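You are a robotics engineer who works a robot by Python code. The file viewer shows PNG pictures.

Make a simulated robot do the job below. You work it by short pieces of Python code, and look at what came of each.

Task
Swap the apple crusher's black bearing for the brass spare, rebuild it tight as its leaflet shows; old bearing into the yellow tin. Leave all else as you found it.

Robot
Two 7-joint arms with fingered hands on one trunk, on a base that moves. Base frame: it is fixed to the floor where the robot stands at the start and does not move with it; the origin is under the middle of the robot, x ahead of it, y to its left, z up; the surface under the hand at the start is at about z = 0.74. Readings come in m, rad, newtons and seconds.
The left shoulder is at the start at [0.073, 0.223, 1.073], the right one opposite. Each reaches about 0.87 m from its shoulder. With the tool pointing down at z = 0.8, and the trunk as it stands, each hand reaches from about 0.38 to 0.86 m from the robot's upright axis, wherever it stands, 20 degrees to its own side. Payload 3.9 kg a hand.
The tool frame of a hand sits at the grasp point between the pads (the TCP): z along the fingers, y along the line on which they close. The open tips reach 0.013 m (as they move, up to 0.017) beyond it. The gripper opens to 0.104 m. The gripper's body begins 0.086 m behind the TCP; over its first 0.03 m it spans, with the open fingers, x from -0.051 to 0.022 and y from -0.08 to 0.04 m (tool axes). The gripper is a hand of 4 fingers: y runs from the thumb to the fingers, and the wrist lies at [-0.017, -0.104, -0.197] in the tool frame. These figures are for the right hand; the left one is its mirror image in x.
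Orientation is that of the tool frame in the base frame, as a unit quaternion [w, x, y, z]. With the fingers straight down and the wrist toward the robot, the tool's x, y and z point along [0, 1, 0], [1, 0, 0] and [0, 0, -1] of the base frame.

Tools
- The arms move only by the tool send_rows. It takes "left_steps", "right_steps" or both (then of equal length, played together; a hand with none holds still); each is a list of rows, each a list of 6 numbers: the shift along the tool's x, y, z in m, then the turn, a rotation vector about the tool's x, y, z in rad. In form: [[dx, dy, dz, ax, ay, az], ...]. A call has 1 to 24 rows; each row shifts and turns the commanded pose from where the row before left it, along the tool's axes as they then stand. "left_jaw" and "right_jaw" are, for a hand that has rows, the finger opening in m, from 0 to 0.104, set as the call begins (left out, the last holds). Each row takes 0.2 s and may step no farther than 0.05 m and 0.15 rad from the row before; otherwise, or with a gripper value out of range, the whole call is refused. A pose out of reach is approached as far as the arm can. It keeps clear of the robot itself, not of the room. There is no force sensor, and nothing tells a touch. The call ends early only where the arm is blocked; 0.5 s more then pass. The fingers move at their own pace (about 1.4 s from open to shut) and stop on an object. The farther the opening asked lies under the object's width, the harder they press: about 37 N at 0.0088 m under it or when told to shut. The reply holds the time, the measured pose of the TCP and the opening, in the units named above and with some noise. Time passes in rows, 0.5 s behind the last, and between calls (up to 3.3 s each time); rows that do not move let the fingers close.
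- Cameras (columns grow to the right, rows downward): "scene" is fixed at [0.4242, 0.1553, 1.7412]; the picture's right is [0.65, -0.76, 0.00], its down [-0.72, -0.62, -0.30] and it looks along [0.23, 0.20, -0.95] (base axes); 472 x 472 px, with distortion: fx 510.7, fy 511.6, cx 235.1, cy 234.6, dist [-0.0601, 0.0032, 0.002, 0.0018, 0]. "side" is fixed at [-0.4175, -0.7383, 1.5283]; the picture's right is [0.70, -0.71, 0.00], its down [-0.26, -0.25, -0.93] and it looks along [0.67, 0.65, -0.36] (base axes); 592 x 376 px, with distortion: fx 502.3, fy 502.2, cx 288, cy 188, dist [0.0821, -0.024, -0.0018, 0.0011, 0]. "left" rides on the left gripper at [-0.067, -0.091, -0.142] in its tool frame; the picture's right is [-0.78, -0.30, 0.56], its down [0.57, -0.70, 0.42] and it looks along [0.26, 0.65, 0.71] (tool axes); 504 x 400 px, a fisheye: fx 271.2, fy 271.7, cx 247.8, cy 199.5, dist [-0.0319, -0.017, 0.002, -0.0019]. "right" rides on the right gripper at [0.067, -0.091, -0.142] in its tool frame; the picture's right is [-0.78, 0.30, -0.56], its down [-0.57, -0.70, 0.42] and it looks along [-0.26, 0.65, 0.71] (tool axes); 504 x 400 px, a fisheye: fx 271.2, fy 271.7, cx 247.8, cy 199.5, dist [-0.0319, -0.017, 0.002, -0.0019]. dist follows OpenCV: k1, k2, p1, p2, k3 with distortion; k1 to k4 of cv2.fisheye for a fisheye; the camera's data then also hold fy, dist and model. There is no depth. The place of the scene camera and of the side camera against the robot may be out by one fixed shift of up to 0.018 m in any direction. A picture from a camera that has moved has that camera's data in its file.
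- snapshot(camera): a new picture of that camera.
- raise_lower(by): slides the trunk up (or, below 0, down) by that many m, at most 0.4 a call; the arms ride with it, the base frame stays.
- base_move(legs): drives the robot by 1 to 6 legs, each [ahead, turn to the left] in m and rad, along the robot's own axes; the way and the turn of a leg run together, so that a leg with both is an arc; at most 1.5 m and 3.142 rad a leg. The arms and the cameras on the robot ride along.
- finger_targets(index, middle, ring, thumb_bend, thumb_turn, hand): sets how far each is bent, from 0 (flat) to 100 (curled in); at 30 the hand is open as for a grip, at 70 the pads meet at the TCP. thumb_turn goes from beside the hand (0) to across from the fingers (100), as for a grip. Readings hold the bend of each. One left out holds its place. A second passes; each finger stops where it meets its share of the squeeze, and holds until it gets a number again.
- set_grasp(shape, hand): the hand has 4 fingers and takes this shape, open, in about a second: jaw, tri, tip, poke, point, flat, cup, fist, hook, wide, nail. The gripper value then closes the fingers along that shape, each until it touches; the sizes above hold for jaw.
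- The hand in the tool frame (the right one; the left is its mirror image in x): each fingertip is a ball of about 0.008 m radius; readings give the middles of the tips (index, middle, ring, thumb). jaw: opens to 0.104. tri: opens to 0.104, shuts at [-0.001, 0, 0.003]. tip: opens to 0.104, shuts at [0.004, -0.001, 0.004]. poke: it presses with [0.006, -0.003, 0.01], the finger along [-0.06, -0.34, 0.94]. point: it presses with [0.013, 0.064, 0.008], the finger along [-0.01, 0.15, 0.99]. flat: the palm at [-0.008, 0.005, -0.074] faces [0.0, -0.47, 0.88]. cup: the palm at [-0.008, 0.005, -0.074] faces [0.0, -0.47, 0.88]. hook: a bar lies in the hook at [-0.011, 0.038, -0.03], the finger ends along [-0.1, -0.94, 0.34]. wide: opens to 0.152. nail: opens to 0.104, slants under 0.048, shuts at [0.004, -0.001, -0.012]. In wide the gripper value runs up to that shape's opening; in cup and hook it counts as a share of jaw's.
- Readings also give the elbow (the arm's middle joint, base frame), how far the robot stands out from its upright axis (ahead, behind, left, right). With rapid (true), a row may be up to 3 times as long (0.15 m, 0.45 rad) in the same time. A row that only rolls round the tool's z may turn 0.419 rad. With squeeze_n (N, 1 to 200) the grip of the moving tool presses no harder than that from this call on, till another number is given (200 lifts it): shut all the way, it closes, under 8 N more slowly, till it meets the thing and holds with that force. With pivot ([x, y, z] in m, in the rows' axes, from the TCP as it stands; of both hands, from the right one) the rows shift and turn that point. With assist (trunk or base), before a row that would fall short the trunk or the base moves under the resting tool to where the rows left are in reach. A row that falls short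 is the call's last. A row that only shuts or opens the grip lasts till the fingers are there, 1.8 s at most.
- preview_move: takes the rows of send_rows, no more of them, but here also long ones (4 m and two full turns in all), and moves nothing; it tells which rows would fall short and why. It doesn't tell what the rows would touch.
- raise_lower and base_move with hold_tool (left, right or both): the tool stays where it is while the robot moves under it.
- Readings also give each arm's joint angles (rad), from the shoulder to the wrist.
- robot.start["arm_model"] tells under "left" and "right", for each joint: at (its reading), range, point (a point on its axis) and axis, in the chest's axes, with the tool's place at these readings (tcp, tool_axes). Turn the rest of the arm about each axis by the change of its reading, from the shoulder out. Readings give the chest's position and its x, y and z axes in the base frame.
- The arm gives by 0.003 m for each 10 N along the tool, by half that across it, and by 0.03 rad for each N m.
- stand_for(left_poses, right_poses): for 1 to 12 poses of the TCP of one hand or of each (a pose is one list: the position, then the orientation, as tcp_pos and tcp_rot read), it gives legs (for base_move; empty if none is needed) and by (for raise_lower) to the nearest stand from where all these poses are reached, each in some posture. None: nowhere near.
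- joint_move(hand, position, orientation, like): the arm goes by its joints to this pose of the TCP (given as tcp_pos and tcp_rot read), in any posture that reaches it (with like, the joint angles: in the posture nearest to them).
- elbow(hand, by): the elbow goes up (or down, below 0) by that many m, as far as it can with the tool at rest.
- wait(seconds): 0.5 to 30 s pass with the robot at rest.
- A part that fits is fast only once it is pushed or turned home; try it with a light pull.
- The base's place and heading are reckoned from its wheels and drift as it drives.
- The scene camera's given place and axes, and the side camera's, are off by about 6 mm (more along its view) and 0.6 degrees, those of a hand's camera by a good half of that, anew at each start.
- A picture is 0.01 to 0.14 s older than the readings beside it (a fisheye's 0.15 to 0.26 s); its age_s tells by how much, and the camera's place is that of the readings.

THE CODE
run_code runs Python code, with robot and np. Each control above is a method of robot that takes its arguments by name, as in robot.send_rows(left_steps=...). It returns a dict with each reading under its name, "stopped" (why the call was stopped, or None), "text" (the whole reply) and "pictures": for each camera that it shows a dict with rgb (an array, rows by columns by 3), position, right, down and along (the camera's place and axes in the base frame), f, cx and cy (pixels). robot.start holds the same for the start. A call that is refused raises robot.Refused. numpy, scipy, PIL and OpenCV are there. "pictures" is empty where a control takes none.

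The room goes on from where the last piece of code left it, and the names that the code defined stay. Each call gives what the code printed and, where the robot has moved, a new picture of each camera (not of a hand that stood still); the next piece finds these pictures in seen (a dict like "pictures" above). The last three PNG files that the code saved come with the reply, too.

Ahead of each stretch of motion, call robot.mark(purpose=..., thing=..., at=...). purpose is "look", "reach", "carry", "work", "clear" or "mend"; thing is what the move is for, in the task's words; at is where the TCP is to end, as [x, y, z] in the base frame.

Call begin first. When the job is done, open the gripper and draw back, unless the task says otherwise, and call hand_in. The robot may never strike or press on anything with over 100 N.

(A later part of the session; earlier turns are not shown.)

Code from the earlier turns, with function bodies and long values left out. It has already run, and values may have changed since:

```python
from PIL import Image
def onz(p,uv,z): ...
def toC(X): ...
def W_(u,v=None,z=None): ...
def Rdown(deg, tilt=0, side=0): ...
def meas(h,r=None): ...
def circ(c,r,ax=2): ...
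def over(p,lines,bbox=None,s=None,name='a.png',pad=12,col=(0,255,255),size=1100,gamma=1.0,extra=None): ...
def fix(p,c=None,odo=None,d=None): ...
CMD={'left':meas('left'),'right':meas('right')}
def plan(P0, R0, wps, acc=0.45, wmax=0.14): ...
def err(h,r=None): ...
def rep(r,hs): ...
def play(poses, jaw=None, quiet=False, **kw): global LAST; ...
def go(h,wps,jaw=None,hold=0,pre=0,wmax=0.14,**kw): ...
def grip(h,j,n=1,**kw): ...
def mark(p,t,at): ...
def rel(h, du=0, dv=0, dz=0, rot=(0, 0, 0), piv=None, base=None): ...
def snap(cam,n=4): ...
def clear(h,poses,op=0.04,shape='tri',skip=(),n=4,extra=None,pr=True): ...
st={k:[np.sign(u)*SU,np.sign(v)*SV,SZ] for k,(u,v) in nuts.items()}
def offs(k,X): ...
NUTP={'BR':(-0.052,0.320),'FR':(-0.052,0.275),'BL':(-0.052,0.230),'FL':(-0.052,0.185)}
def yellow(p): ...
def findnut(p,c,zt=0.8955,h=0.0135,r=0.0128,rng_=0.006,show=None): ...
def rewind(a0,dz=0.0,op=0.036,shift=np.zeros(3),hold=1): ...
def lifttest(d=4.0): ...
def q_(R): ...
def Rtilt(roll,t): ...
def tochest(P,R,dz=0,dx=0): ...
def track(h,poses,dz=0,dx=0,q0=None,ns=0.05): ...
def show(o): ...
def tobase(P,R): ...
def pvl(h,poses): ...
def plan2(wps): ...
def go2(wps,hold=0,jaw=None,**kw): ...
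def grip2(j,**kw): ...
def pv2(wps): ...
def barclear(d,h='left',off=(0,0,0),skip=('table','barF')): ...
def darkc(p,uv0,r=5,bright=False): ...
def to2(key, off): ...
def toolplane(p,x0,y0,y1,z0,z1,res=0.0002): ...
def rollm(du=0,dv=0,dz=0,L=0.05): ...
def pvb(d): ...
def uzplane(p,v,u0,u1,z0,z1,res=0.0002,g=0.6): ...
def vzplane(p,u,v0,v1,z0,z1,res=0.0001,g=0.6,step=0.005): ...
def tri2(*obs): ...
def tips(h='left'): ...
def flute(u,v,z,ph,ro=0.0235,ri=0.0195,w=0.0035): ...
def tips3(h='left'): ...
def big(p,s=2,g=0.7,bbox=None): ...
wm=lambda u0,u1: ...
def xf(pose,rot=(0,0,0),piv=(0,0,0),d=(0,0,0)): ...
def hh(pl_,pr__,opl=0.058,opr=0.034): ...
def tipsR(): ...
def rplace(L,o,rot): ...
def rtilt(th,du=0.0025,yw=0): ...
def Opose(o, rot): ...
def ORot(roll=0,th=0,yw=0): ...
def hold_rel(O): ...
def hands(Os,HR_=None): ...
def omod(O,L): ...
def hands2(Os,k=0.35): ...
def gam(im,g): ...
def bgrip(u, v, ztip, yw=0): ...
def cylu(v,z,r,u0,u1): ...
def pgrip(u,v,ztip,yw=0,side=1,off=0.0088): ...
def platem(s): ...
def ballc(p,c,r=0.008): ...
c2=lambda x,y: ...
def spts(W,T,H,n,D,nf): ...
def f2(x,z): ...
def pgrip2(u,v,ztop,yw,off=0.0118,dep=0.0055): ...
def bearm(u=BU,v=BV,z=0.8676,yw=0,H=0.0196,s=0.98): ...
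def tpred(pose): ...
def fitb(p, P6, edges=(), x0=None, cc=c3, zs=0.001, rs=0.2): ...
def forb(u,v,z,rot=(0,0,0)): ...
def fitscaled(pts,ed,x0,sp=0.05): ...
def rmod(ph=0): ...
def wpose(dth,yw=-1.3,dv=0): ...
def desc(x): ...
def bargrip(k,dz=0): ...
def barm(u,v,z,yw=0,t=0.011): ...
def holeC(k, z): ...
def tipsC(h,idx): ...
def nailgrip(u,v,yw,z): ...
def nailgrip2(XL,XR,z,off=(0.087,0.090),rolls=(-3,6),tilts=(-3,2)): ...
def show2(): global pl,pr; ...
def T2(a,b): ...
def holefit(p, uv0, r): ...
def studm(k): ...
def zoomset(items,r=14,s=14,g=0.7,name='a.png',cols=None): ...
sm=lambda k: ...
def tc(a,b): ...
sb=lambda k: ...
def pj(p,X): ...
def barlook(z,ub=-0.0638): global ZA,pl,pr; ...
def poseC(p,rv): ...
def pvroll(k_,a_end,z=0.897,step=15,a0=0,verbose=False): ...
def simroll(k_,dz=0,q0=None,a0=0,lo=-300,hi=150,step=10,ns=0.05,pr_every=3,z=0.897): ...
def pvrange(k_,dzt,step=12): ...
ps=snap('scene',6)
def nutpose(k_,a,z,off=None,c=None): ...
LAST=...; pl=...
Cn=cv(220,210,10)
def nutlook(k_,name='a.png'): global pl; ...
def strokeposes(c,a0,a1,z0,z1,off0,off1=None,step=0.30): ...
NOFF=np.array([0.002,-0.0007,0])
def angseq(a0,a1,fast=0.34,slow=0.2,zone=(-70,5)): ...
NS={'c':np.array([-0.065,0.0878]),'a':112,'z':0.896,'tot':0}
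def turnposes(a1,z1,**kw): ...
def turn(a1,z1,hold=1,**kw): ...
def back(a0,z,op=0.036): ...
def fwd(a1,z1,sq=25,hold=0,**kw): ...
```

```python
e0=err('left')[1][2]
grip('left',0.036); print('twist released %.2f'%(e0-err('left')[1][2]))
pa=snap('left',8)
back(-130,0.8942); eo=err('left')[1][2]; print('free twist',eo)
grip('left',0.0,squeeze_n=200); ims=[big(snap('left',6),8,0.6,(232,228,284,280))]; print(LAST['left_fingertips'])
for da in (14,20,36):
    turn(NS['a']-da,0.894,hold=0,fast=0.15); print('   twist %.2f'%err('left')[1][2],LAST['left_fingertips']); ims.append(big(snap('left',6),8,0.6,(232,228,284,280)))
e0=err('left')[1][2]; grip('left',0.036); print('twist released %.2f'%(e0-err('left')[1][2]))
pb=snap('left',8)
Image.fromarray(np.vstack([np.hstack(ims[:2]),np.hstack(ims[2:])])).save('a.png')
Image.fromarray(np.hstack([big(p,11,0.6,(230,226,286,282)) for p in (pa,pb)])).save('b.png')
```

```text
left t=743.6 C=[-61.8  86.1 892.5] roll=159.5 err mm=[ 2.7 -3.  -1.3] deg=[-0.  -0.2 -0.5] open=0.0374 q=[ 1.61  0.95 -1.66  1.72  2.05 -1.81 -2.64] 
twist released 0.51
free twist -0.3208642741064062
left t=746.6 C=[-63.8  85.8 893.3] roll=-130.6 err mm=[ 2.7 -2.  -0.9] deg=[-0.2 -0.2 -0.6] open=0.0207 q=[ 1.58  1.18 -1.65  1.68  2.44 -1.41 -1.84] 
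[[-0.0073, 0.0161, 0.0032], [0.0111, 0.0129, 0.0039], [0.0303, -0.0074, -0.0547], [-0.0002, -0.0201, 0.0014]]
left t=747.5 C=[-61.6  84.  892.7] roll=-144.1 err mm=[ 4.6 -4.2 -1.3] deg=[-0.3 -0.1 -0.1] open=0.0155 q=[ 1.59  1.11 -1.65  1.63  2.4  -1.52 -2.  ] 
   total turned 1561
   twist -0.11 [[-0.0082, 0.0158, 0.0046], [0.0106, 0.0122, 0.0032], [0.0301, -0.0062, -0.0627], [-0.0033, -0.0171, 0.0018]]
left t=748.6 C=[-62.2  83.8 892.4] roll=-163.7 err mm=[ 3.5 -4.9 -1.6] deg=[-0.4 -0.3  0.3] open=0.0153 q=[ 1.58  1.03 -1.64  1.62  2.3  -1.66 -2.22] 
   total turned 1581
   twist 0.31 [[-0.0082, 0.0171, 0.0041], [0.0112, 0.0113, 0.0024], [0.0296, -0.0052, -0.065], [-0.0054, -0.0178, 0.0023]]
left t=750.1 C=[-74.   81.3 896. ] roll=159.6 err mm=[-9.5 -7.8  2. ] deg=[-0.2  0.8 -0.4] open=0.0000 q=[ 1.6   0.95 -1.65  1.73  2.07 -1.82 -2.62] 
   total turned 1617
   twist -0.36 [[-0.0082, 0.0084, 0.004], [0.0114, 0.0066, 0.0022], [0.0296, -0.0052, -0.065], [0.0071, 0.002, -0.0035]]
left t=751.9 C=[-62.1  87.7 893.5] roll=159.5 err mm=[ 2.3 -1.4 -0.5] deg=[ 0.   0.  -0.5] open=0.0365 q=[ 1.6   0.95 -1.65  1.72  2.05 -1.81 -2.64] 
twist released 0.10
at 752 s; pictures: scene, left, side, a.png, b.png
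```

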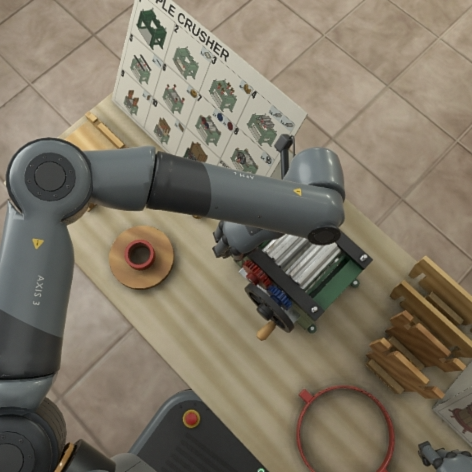

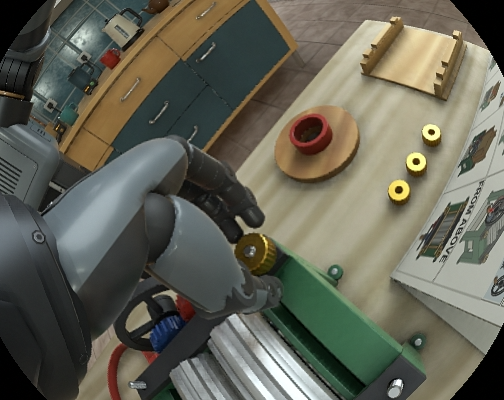

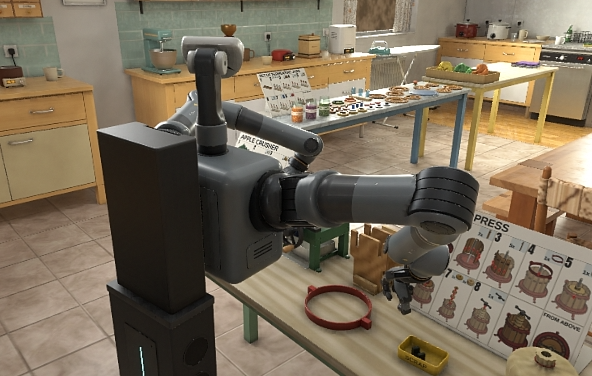

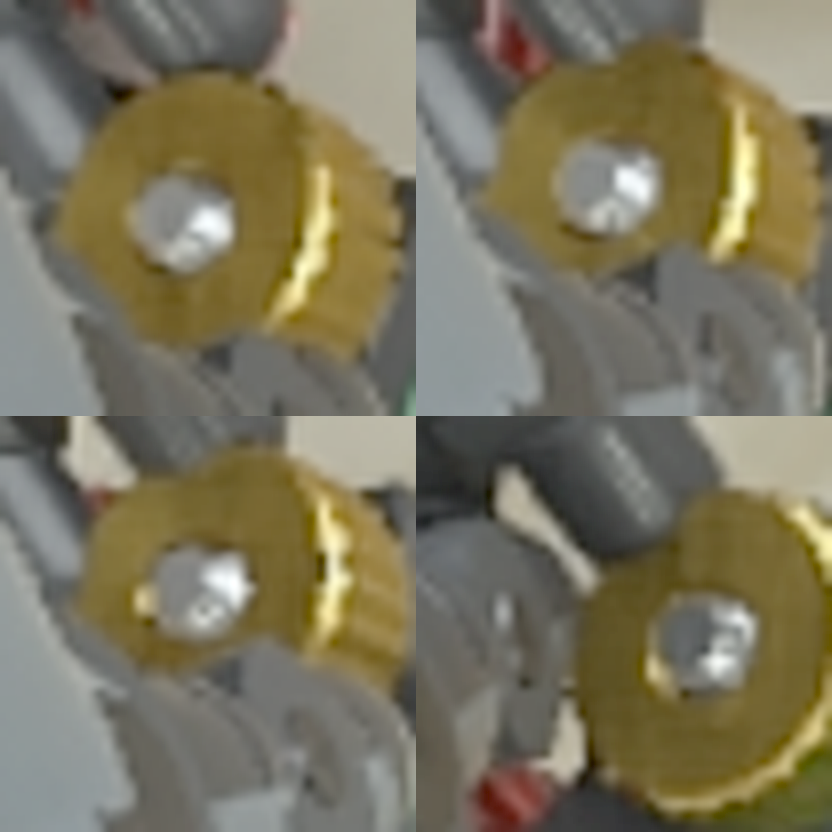

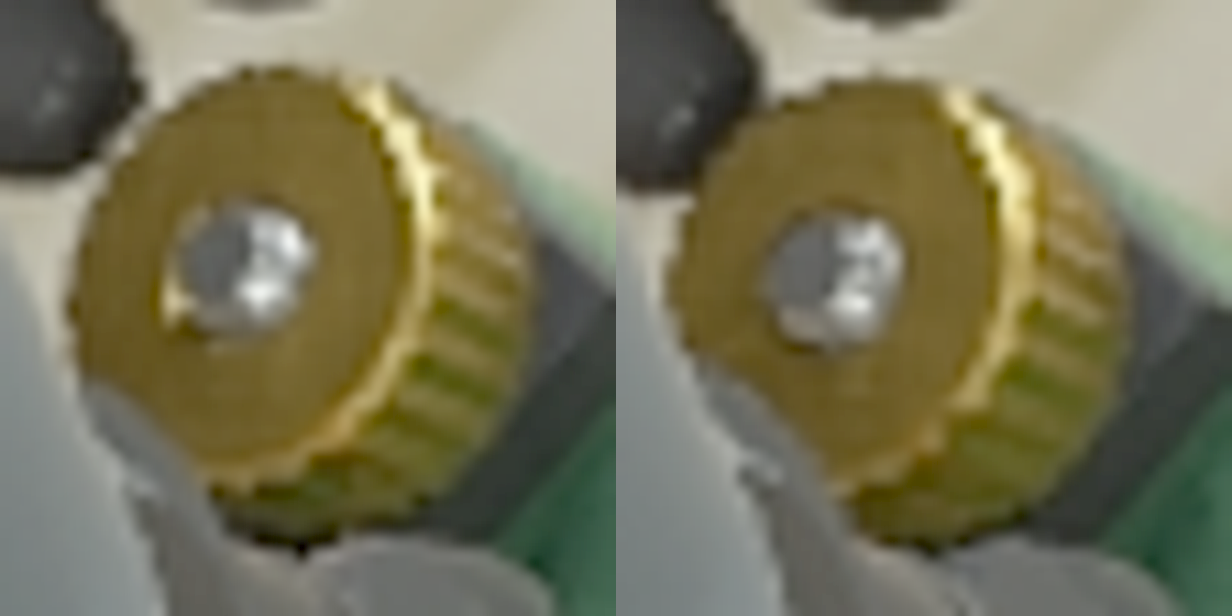

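```python
for k_ in ['BL','FR','BR']: print(k_,findnut(pb,NUTP[k_],zt=0.7565))
def rollpath(wps,wmax=0.145):
    # wps: (C position, roll deg, speed, blend); long turns are split so that they keep their sense
    out=[]; a=NS['a']; p=toC(CMD['left'][0])
    for w in wps:
        n=int(np.ceil(abs(w[1]-a)/150+1e-9)) or 1
        for i in range(1,n+1):
            out.append((W_(p+(np.array(w[0])-p)*i/n),Rdown(a+(w[1]-a)*i/n),w[2],w[3] if i==n else 0.02))
        a=w[1]; p=np.array(w[0],float)
    return plan(*CMD['left'],out,wmax=wmax)
def tonut(k_,n_,a_up):
    c=st[k_]; p=toC(CMD['left'][0])
    return [((p[0],p[1],0.925),NS['a'],0.1,0.01)]
p=toC(CMD['left'][0]); NPOS=np.array([-0.0575,0.2245,0.7545])
PL=rollpath([((p[0],p[1],0.922),-200,0.1,0.01),((-0.075,0.16,0.93),-70,0.2,0.04),((-0.068,0.222,0.86),0,0.2,0.03),(NPOS+[-0.002,0,0.035],5,0.15,0.01),(NPOS,5,0.05,0)])
print(len(PL)); clear('left',PL[2:],0.04,'tri'); pvb({'left':PL})
for k_ in ['BL','BR','FR']:
    print(k_,[(a,round(clear('left',[nutpose(k_,a,0.895)],0.036,'tri',skip=('frame','rollL','rollR','table'),pr=False)[0][1][0]*1000),clear('left',[nutpose(k_,a,0.895)],0.036,'tri',skip=('frame','rollL','rollR','table'),pr=False)[0][0]) for a in range(-230,150,20)])
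```

```text
BL (array([-0.0564,  0.2242,  0.7565]), np.float64(0.5937512516975403))
FR (array([-0.0555,  0.2679,  0.7565]), np.float64(0.32906025648117065))
BR (array([-0.0568,  0.317 ,  0.7565]), np.float64(0.3943977653980255))
31
clear: table -4mm(row 28, z4) | leaf 12mm(row 28, z-4) | disc 42mm(row 28, z-22) | red 43mm(row 0, z4)
31 rows: every row is in reach
left 
BL [(-230, 22, 'leaf'), (-210, 30, 'leaf'), (-190, 26, 'leaf'), (-170, 15, 'leaf'), (-150, 8, 'leaf'), (-130, 3, 'leaf'), (-110, 10, 'leaf'), (-90, 21, 'leaf'), (-70, 27, 'leaf'), (-50, 28, 'leaf'), (-30, 22, 'leaf'), (-10, 13, 'leaf'), (10, 8, 'leaf'), (30, 16, 'leaf'), (50, 11, 'leaf'), (70, 13, 'leaf'), (90, 11, 'leaf'), (110, 16, 'leaf'), (130, 22, 'leaf')]
BR [(-230, 66, 'racksides'), (-210, 72, 'racksides'), (-190, 73, 'rackends'), (-170, 69, 'rackends'), (-150, 65, 'rackends'), (-130, 66, 'racksides'), (-110, 61, 'racksides'), (-90, 60, 'racksides'), (-70, 61, 'racksides'), (-50, 60, 'racksides'), (-30, 62, 'racksides'), (-10, 68, 'racksides'), (10, 76, 'racksides'), (30, 80, 'racksides'), (50, 73, 'racksides'), (70, 67, 'racksides'), (90, 63, 'racksides'), (110, 63, 'racksides'), (130, 66, 'racksides')]
FR [(-230, 5, 'wheel'), (-210, 6, 'wheel'), (-190, 4, 'wheel'), (-170, 6, 'wheel'), (-150, 11, 'wheel'), (-130, 20, 'wheel'), (-110, 21, 'blue'), (-90, 15, 'blue'), (-70, 13, 'blue'), (-50, 12, 'wheel'), (-30, 9, 'wheel'), (-10, 11, 'wheel'), (10, 16, 'wheel'), (30, 24, 'wheel'), (50, 21, 'wheel'), (70, 14, 'blue'), (90, 10, 'blue'), (110, 12, 'wheel'), (130, 5, 'wheel')]
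at 752 s; pictures: scene, side
```

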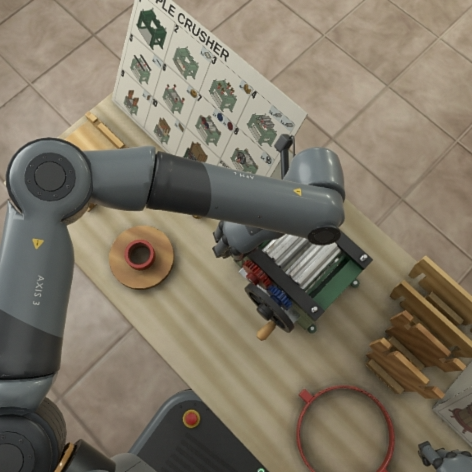

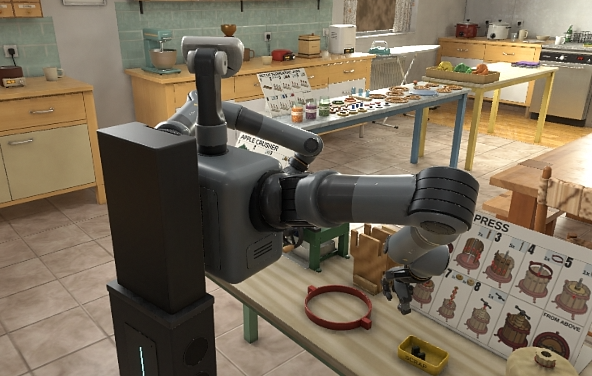

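```python
mark('reach','thumb nut (back left)',W_(NPOS))
play({'left':PL},{'left':0.040}); NS['a']=5
p0=snap('left',4); o,_=findnut(p0,(-0.0564,0.2242),zt=0.756); print('nut',o,'tcp',toC(meas('left')[0]))
def pick():
    global pl
    grip('left',0.0,squeeze_n=20)
    pl=snap('left',6); print(LAST['left_fingertips'])
    Image.fromarray(np.hstack([big(p0,5,0.7,(190,170,310,310)),big(pl,5,0.7,(190,170,310,310))])).save('a.png')
if np.linalg.norm(o[:2]-toC(meas('left')[0])[:2])<0.0035: pick()
```

```text
left t=758.9 C=[-54.8 223.9 753.4] roll=4.5 err mm=[ 2.7 -0.6 -1.1] deg=[ 0.2 -0.1 -0.5] open=0.0390 q=[ 1.12  1.55 -1.92  1.98  0.19 -0.42  1.65] 
nut [-0.0545  0.2256  0.756 ] tcp [-0.0548  0.2239  0.7534]
left t=760.2 C=[-55.  224.  753.2] roll=4.5 err mm=[ 2.5 -0.5 -1.3] deg=[ 0.2 -0.1 -0.5] open=0.0199 q=[ 1.12  1.55 -1.92  1.98  0.19 -0.42  1.65] 
[[-0.0083, 0.016, 0.0049], [0.0105, 0.0158, 0.0038], [0.03, -0.0073, -0.0535], [0.0, -0.0194, 0.0026]]
at 760 s; pictures: scene, left, side, a.png
```

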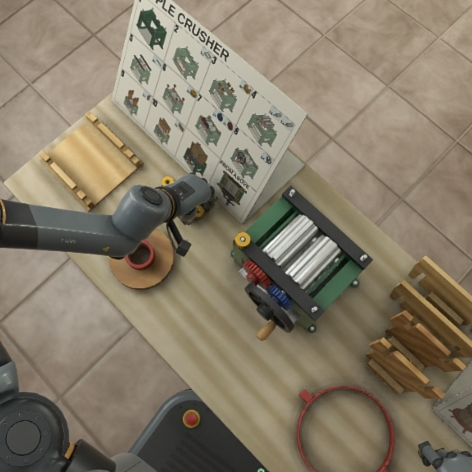

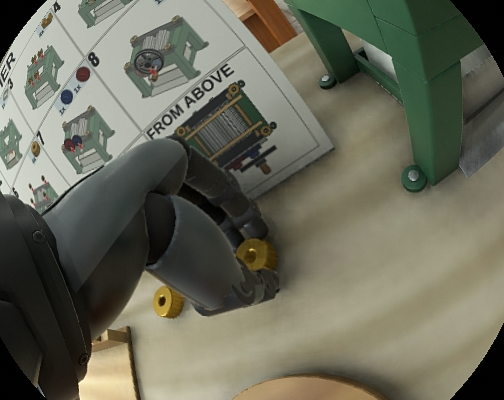

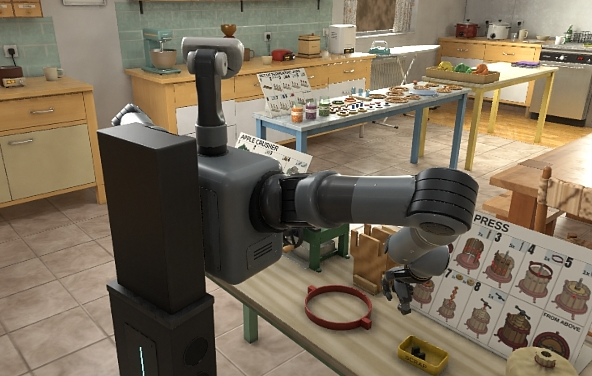

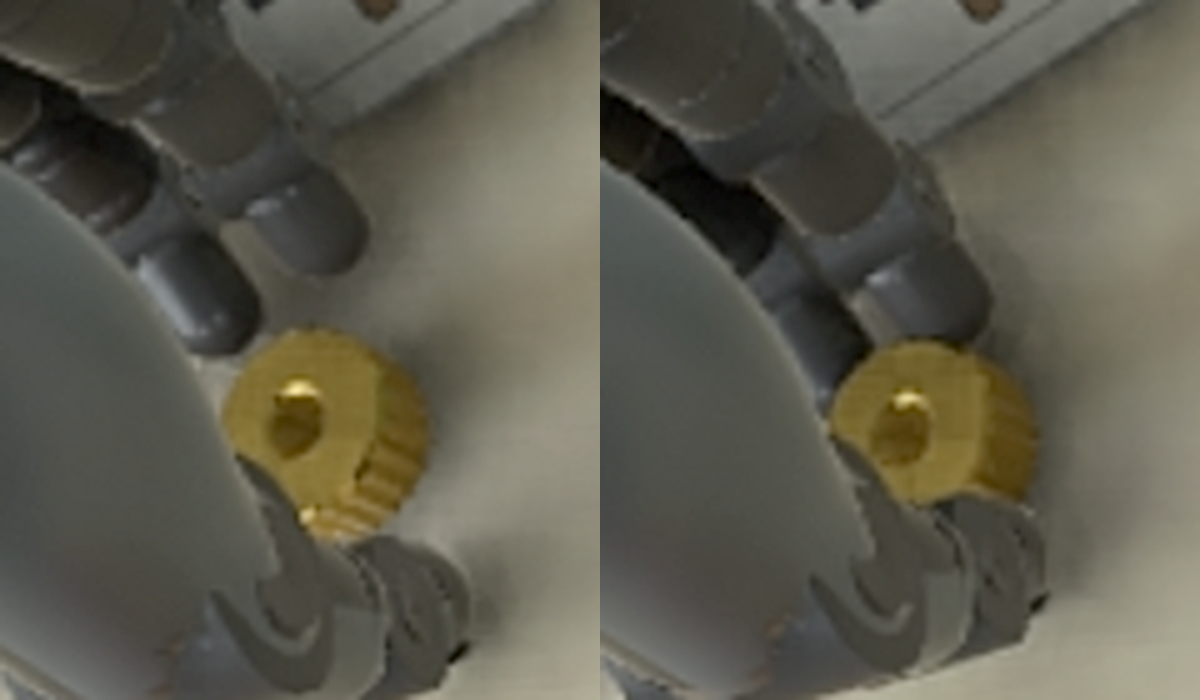

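```python
def tostud(k_,a0,mid,name):
    global pl,PL
    p=toC(CMD['left'][0]); hv=toC(nutpose(k_,a0,0.945,c=np.array(st[k_][:2])+[-0.0018,0.0015])[0])
    PL=rollpath([(p+[-0.002,0,0.03],NS['a'],0.1,0.01)]+mid+[(hv,a0,0.15,0)])
    o=clear('left',PL[1:],0.02,'tri'); r=pvb({'left':PL})
    if r['text'].startswith('every row') and o[0][1][0]>0.008:
        mark('carry',name,W_((*st[k_][:2],0.899)))
        play({'left':PL+PL[-1:]}); NS['a']=a0; NS['tot']=0
        pl=snap('left',8)
        over(pl,circ([*st[k_][:2],0.897],0.003)+barm(st[k_][0],0,0.881,0,0.0095)[:1],bbox=(220,210,330,310),s=10,gamma=0.7,name='a.png'); print(LAST['left_fingertips'])
tostud('BL',122,[((-0.066,0.20,0.87),20,0.2,0.04),((-0.03,0.10,0.955),72,0.2,0.04)],'thumb nut (back left)')
```

```text
clear: table 31mm(row 0, z4) | leaf 38mm(row 15, z4) | frame 52mm(row 5, z3) | rollL 59mm(row 14, z3)
17 rows: every row is in reach
left 
left t=764.2 C=[ 64.9  86.5 943.5] roll=121.4 err mm=[ 1.6 -2.3 -1.5] deg=[-0.3 -0.1 -0.6] open=0.0163 q=[ 1.85  0.63 -1.92  1.32  1.89 -1.78  2.83] 
a.png left cv(220,210,10)
[[-0.0083, 0.0155, 0.0042], [0.0114, 0.0156, 0.0034], [0.0299, -0.0038, -0.0651], [0.0002, -0.0179, 0.0029]]
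at 764 s; pictures: scene, left, side, a.png
```

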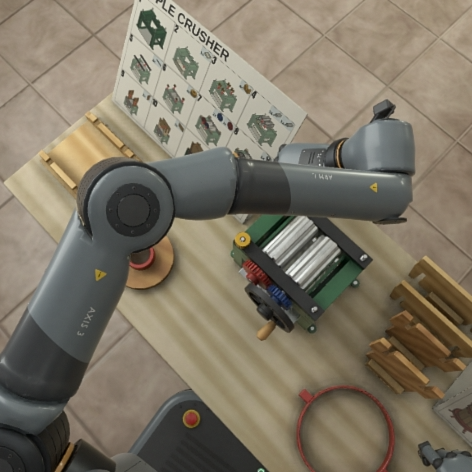

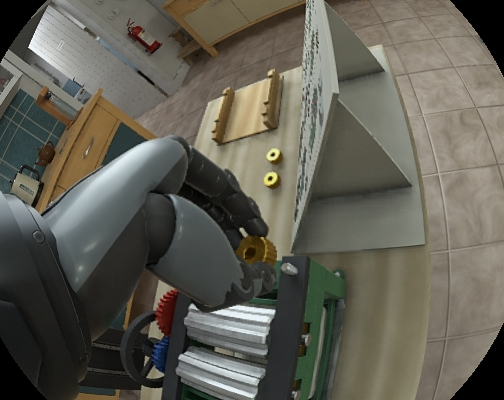

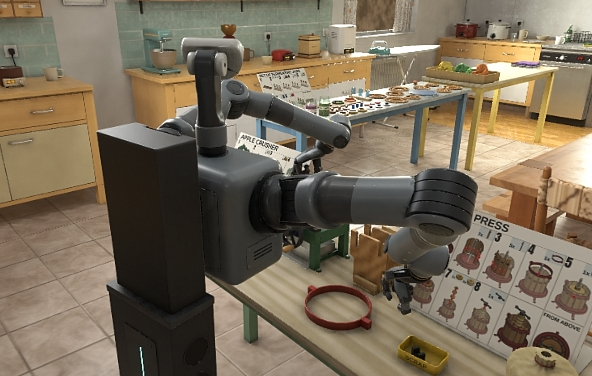

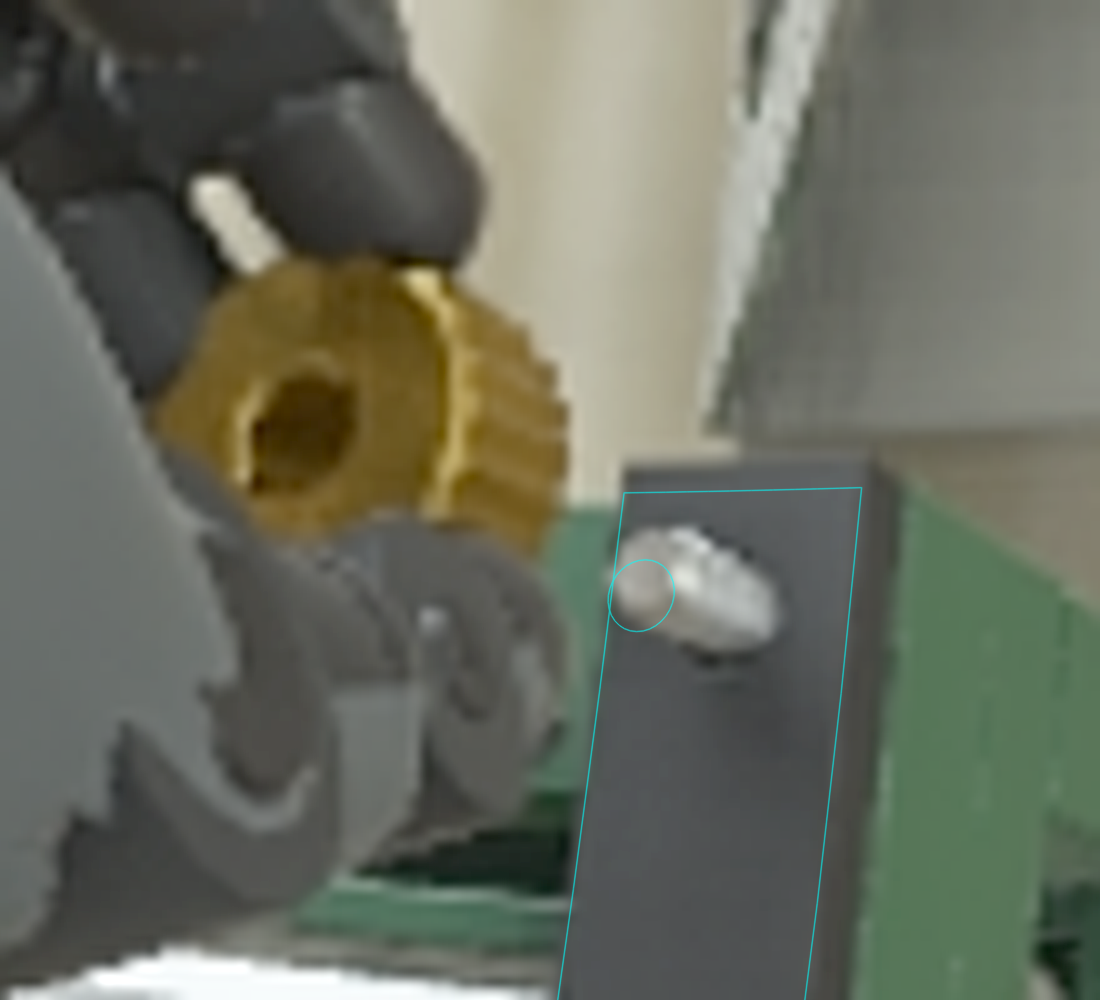

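```python
def ontostud(k_,spx,npx,dzn=0.0025):
    global NOFF
    P,R=meas('left'); q=fix(pl); ez=err('left')[0][2]/1000
    S=toC(onz(q,Cn(*spx),0.897+0.5*ez)); N_=toC(onz(q,Cn(*npx),P[2]+dzn)); d=(S-N_)[:2]*1000
    print('stud',S,'nut in tool',(R.T@(W_(N_)-P)*1000).round(1),'shift',d.round(1))
    assert np.abs(d).max()<6
    T1=rel('left',d[0],d[1],0); T1=(np.r_[T1[0][:2],0.9040],T1[1])
    go('left',[(*xf(T1,d=(0,0,0.0095)),0.06,0.002),(*T1,0.015,0)])
    if err('left')[0][2]<1.9:
        go('left',[(*rel('left',0,0,-8.3),0.015,0)],hold=1)
    nutlook(k_)
    print('centre cmd',toC(CMD['left'][0]+CMD['left'][1]@NOFF))
NOFF=np.array([0.0018,0.0,0])
ontostud('BL',(642,580),(300,432))
```

```text
stud [0.0634 0.0871 0.8962] nut in tool [ 1.7  0.4 -2.5] shift [0.1 1.1]
left t=765.8 C=[ 65.4  88.  902.7] roll=121.8 err mm=[ 1.9 -2.  -1.3] deg=[-0.1 -0.  -0.2] open=0.0167 q=[ 1.78  0.6  -1.93  1.29  1.86 -1.73  2.85] 
left t=766.9 C=[ 66.6  88.  896.7] roll=121.8 err mm=[ 3.1 -2.   1. ] deg=[ 0.  -0.1 -0.2] open=0.0165 q=[ 1.77  0.59 -1.93  1.28  1.85 -1.73  2.85] 
[[-0.0083, 0.0155, 0.0042], [0.0114, 0.0156, 0.0034], [0.0299, -0.0038, -0.0651], [-0.0008, -0.0175, 0.0035]]
centre cmd [0.0619 0.089  0.8957]
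at 767 s; pictures: scene, left, side, a.png
```

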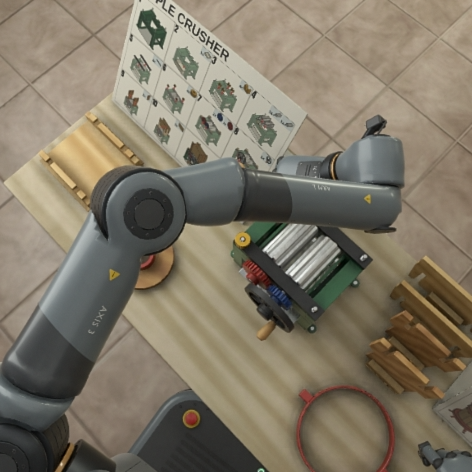

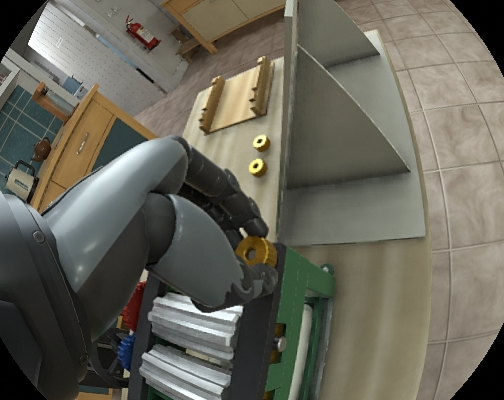

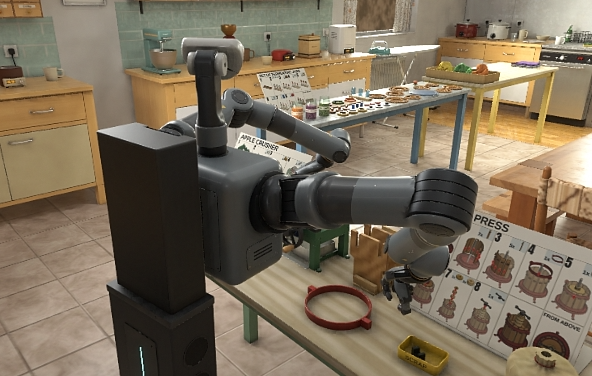

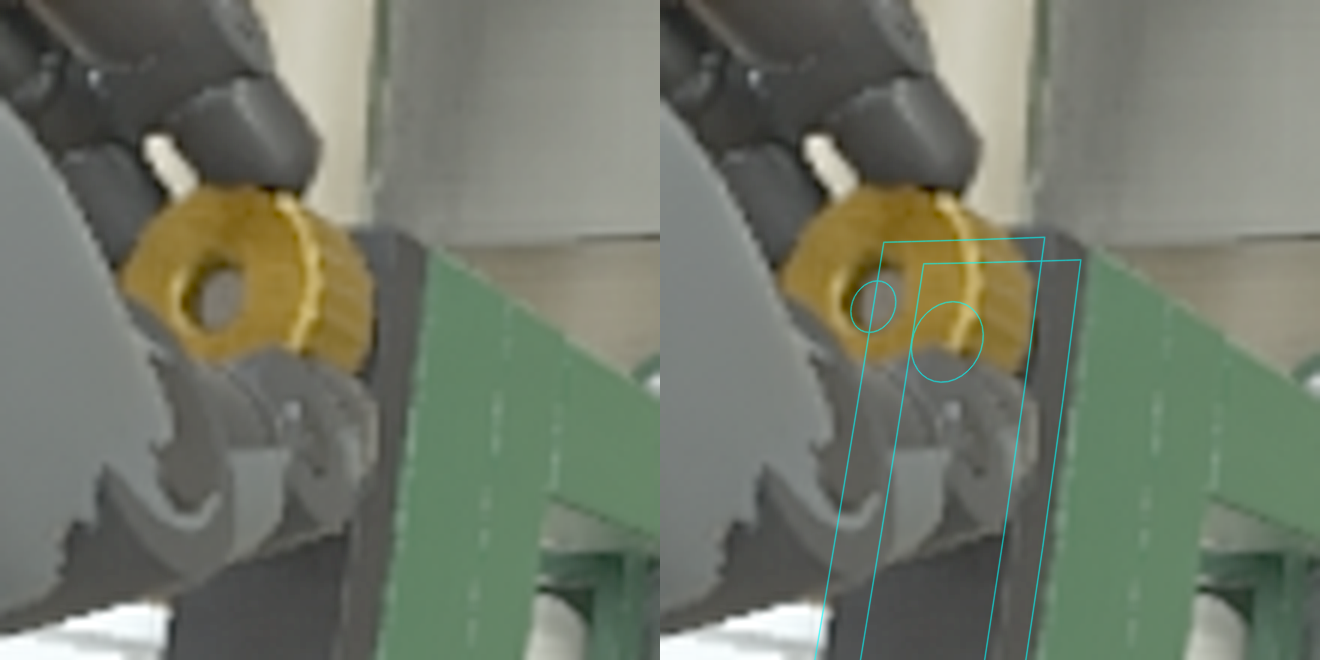

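```python
NS['c']=np.array([0.062,0.088]); NOFF=np.array([0.0016,-0.0003,0])
mark('work','thumb nut (back left)',W_((*st['BL'][:2],0.895)))
turn(-97,0.8955,hold=0,slow=0.25)
back(130,0.8975); fwd(-97,0.8965,slow=0.25)
back(130,0.8968); fwd(-97,0.8958,slow=0.25,hold=1)
nutlook('BL')
```

```text
left t=770.4 C=[ 63.8  86.6 896.8] roll=-97.3 err mm=[ 3.4 -1.3  1.3] deg=[-0.1 -0.5 -0.3] open=0.0165 q=[ 1.42  0.96 -1.41  1.22  2.34 -1.31 -1.46] 
   total turned 219
left t=779.4 C=[ 63.4  85.7 896.3] roll=-97.7 err mm=[ 3.1 -2.2 -0.2] deg=[-0.7 -0.4 -0.7] open=0.0153 q=[ 1.42  0.95 -1.41  1.21  2.35 -1.32 -1.47] 
   total turned 446
left t=788.5 C=[ 62.9  86.8 895.5] roll=-97.4 err mm=[ 2.6 -1.1 -0.3] deg=[-0.6 -0.3 -0.4] open=0.0131 q=[ 1.4   0.95 -1.39  1.21  2.33 -1.32 -1.46] 
   total turned 673
[[-0.0078, 0.0148, 0.0044], [0.0107, 0.0144, 0.0033], [0.0299, -0.0049, -0.0641], [-0.0002, -0.0181, 0.0029]]
at 789 s; pictures: scene, left, side, a.png
```

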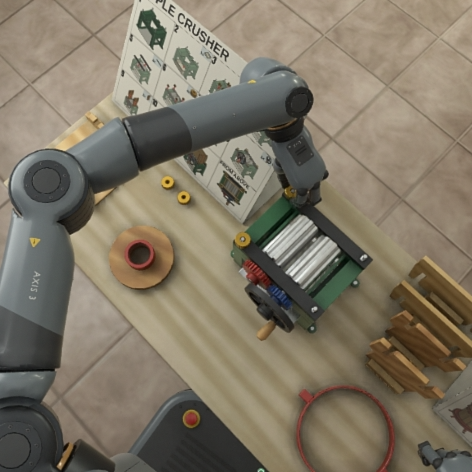

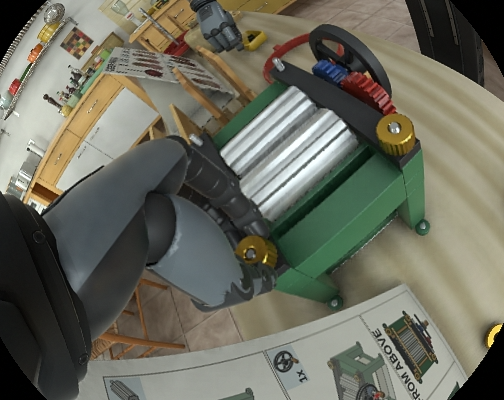

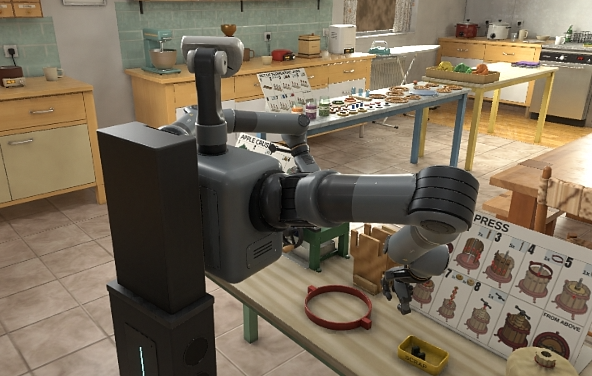

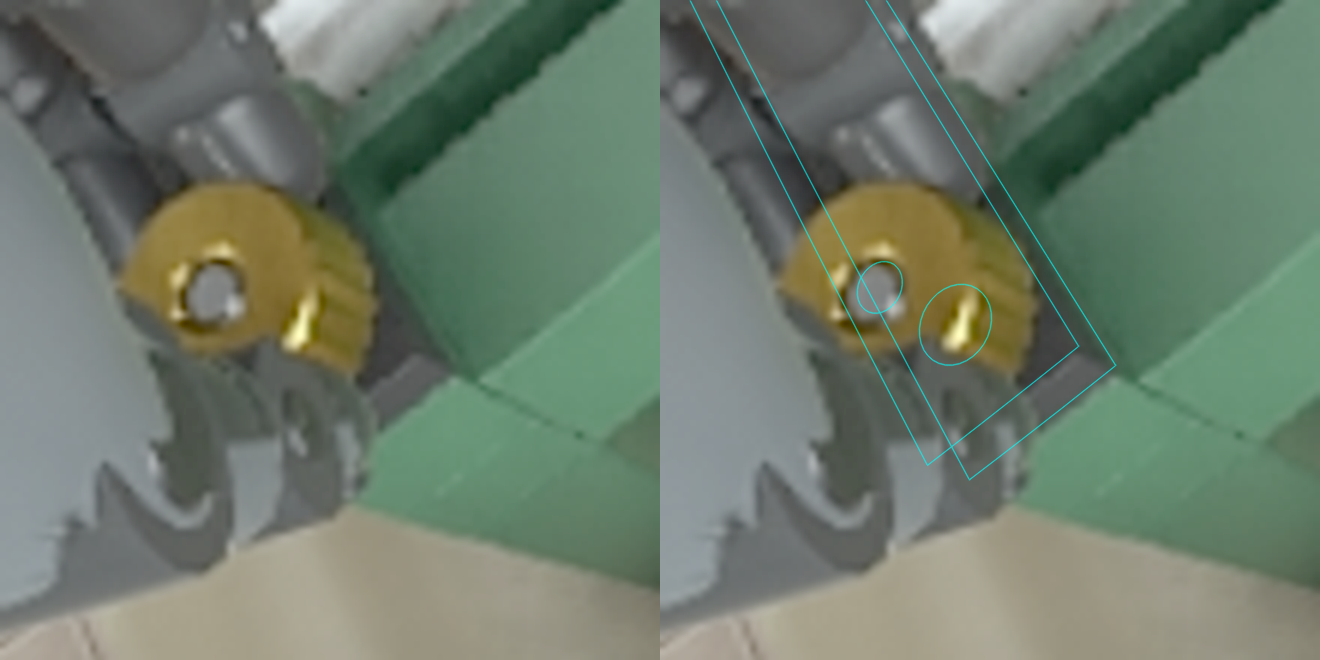

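```python
def tighten(amin,z,step=18):
    x0=LAST['left_fingertips'][3][0]; t0=err('left')[1][2]; print('start thumb x %.4f twist %.2f'%(x0,t0))
    while NS['a']-8>=amin:
        dx=x0-LAST['left_fingertips'][3][0]
        s_=min(step if dx<0.0014 else 10,NS['a']-amin)
        ps=turnposes(NS['a']-s_,z,fast=0.2); play({'left':ps},quiet=True); NS['tot']+=s_; NS['a']-=s_
        e,a=err('left'); f=LAST['left_fingertips']; dx=x0-f[3][0]
        print('  tot %d a %d twist %.2f thumb dx %.1f err %s open %.4f'%(NS['tot'],NS['a'],a[2],dx*1000,e.round(1),LAST['left_opening']),f[0],f[1])
        if dx>0.0030 or f[3][0]<-0.0048 or a[2]-t0>0.85 or np.hypot(*e[:2])>6.5: print('  tight'); return True
    return False
NS['c']=np.array([0.0618,0.088])
back(130,0.8962); fwd(-97,0.8953,slow=0.25)
back(130,0.8957); fwd(-97,0.8949,slow=0.25)
back(130,0.8953); fwd(-97,0.8946,slow=0.25)
back(130,0.895); fwd(30,0.8945,sq=35)
tighten(-97,0.8943)
nutlook('BL')
```

```text
left t=797.8 C=[ 63.4  87.  892.1] roll=-97.5 err mm=[ 3.3 -0.9 -3.2] deg=[-0.  -0.5 -0.5] open=0.0169 q=[ 1.42  0.95 -1.41  1.22  2.34 -1.31 -1.46] 
   total turned 900
left t=806.7 C=[ 64.   75.6 894.2] roll=-97.1 err mm=[  3.8 -12.3  -0.7] deg=[-0.4 -0.9 -0.1] open=0.0062 q=[ 1.41  0.96 -1.4   1.23  2.34 -1.29 -1.46] 
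   total turned 1127
left t=816.7 C=[ 79.4  81.  899.4] roll=-94.1 err mm=[19.2 -6.9  4.8] deg=[-1.1 -3.2  2.9] open=0.0002 q=[ 1.46  0.96 -1.45  1.21  2.38 -1.24 -1.45] STOPPED: stopped in row 17 (left hand): the arm was blocked; the commanded pose is now the measured one
time_s: 816.7
left_tcp_pos: [0.7558, 0.293, 0.8994]
left_tcp_rot: [0.009, 0.997, -0.077, 0.028]
left_opening: 0.0002
left_shape: tri
left_bend: [64.0, 75.0, 100.0, 76.0, 100.0]
left_fingertips: [[-0.008, 0.0115, 0.006], [0.0111, -0.0056, -0.0026], [0.0295, -0.004, -0.0636], [-0.0023, 0.0063, -0.0037]]
left_joint angles: [1.459, 0.956, -1.447, 1.211, 2.375, -1.236, -1.45]
left_elbow: [0.4415, 0.4728, 1.1713]
right_tcp_pos: [0.5264, -0.1962, 0.8019]
right_tcp_rot: [0.003, 0.298, 0.954, 0.0]
right_opening: 0.0342
right_shape: nail
right_bend: [69.0, 93.0, 95.0, 50.0, 100.0]
right_fingertips: [[0.
Traceback (most recent call last):
  File "code302", line 14, in <module>
    back(130,0.8953); fwd(-97,0.8946,slow=0.25)
                      ~~~^^^^^^^^^^^^^^^^^^^^^^
  File "code293", line 5, in fwd
    ps=[CMD['left']]*3+turnposes(a1,z1,**kw); play({'left':ps+ps[-1:]*hold},{'left':0.0},squeeze_n=sq); NS['tot']+=NS['a']-a1; NS['a']=a1; NS['z']=z1; print('   total turned',NS['tot'])
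                                              ~~~~^^^^^^^^^^^^^^^^^^^^^^^^^^^^^^^^^^^^^^^^^^^^^^^^^^^^
  File "code18", line 58, in play
    raise RuntimeError('stopped')
RuntimeError: stopped
at 817 s; pictures: scene, left, side
```

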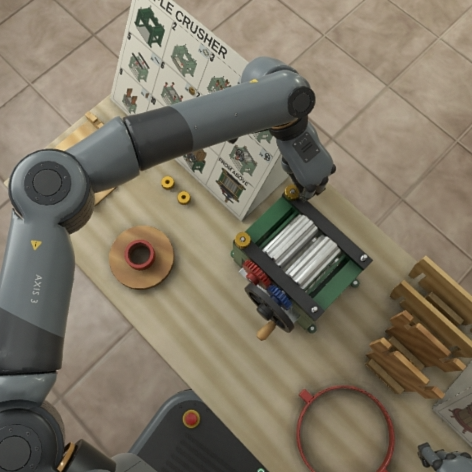

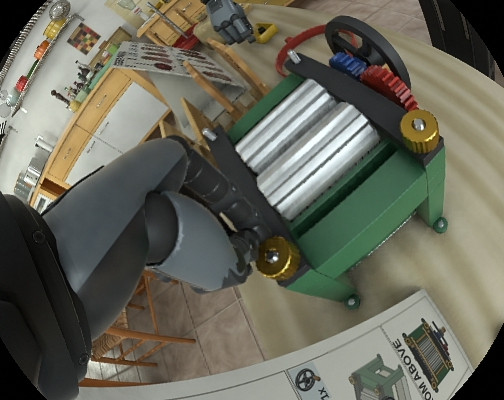

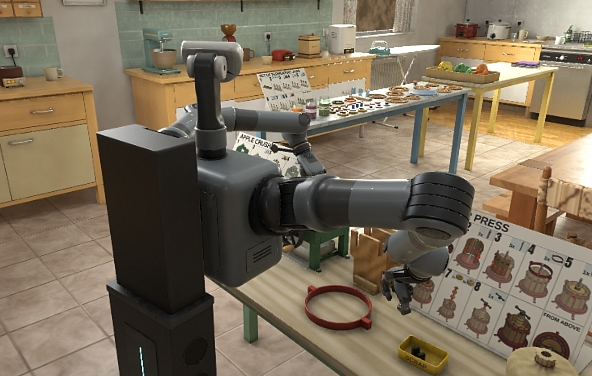

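```python
print(LAST['text'][:300])
ps2=snap('scene',8); pl=snap('left',8); sd=snap('side',6)
a=big(ps,3,0.8,(90,0,330,240)); b=big(ps2,3,0.8,(90,0,330,240))
Image.fromarray(np.hstack([a,b])).save('a.png')
g=lambda im:im.mean(2).astype(np.uint8)
Image.fromarray(np.dstack([g(big(ps,4.5,0.8,(90,0,330,240))),g(big(ps2,4.5,0.8,(90,0,330,240))),g(big(ps2,4.5,0.8,(90,0,330,240)))])).save('b.png')
Image.fromarray(big(pl,2.3,0.7)).save('c.png')
print(desc(meas('left'))); clear('left',[meas('left')],0.0,'tri',n=5)
```

```text
time_s: 816.7
left_tcp_pos: [0.7558, 0.293, 0.8994]
left_tcp_rot: [0.009, 0.997, -0.077, 0.028]
left_opening: 0.0002
left_shape: tri
left_bend: [64.0, 75.0, 100.0, 76.0, 100.0]
left_fingertips: [[-0.008, 0.0115, 0.006], [0.0111, -0.0056, -0.0026], [0.0295, -0.004, -0.0636], [-0.0023, 0.0063, -0.0037
([79.4, 81.0, 899.4], [1.9, -3.3, -94.1])
clear: leaf 15mm(row 0, z-135) | frame 22mm(row 0, z4) | rollL 28mm(row 0, z4) | rollR 69mm(row 0, z-20) | red 139mm(row 0, z-20)
at 817 s; pictures: a.png, b.png, c.png
```

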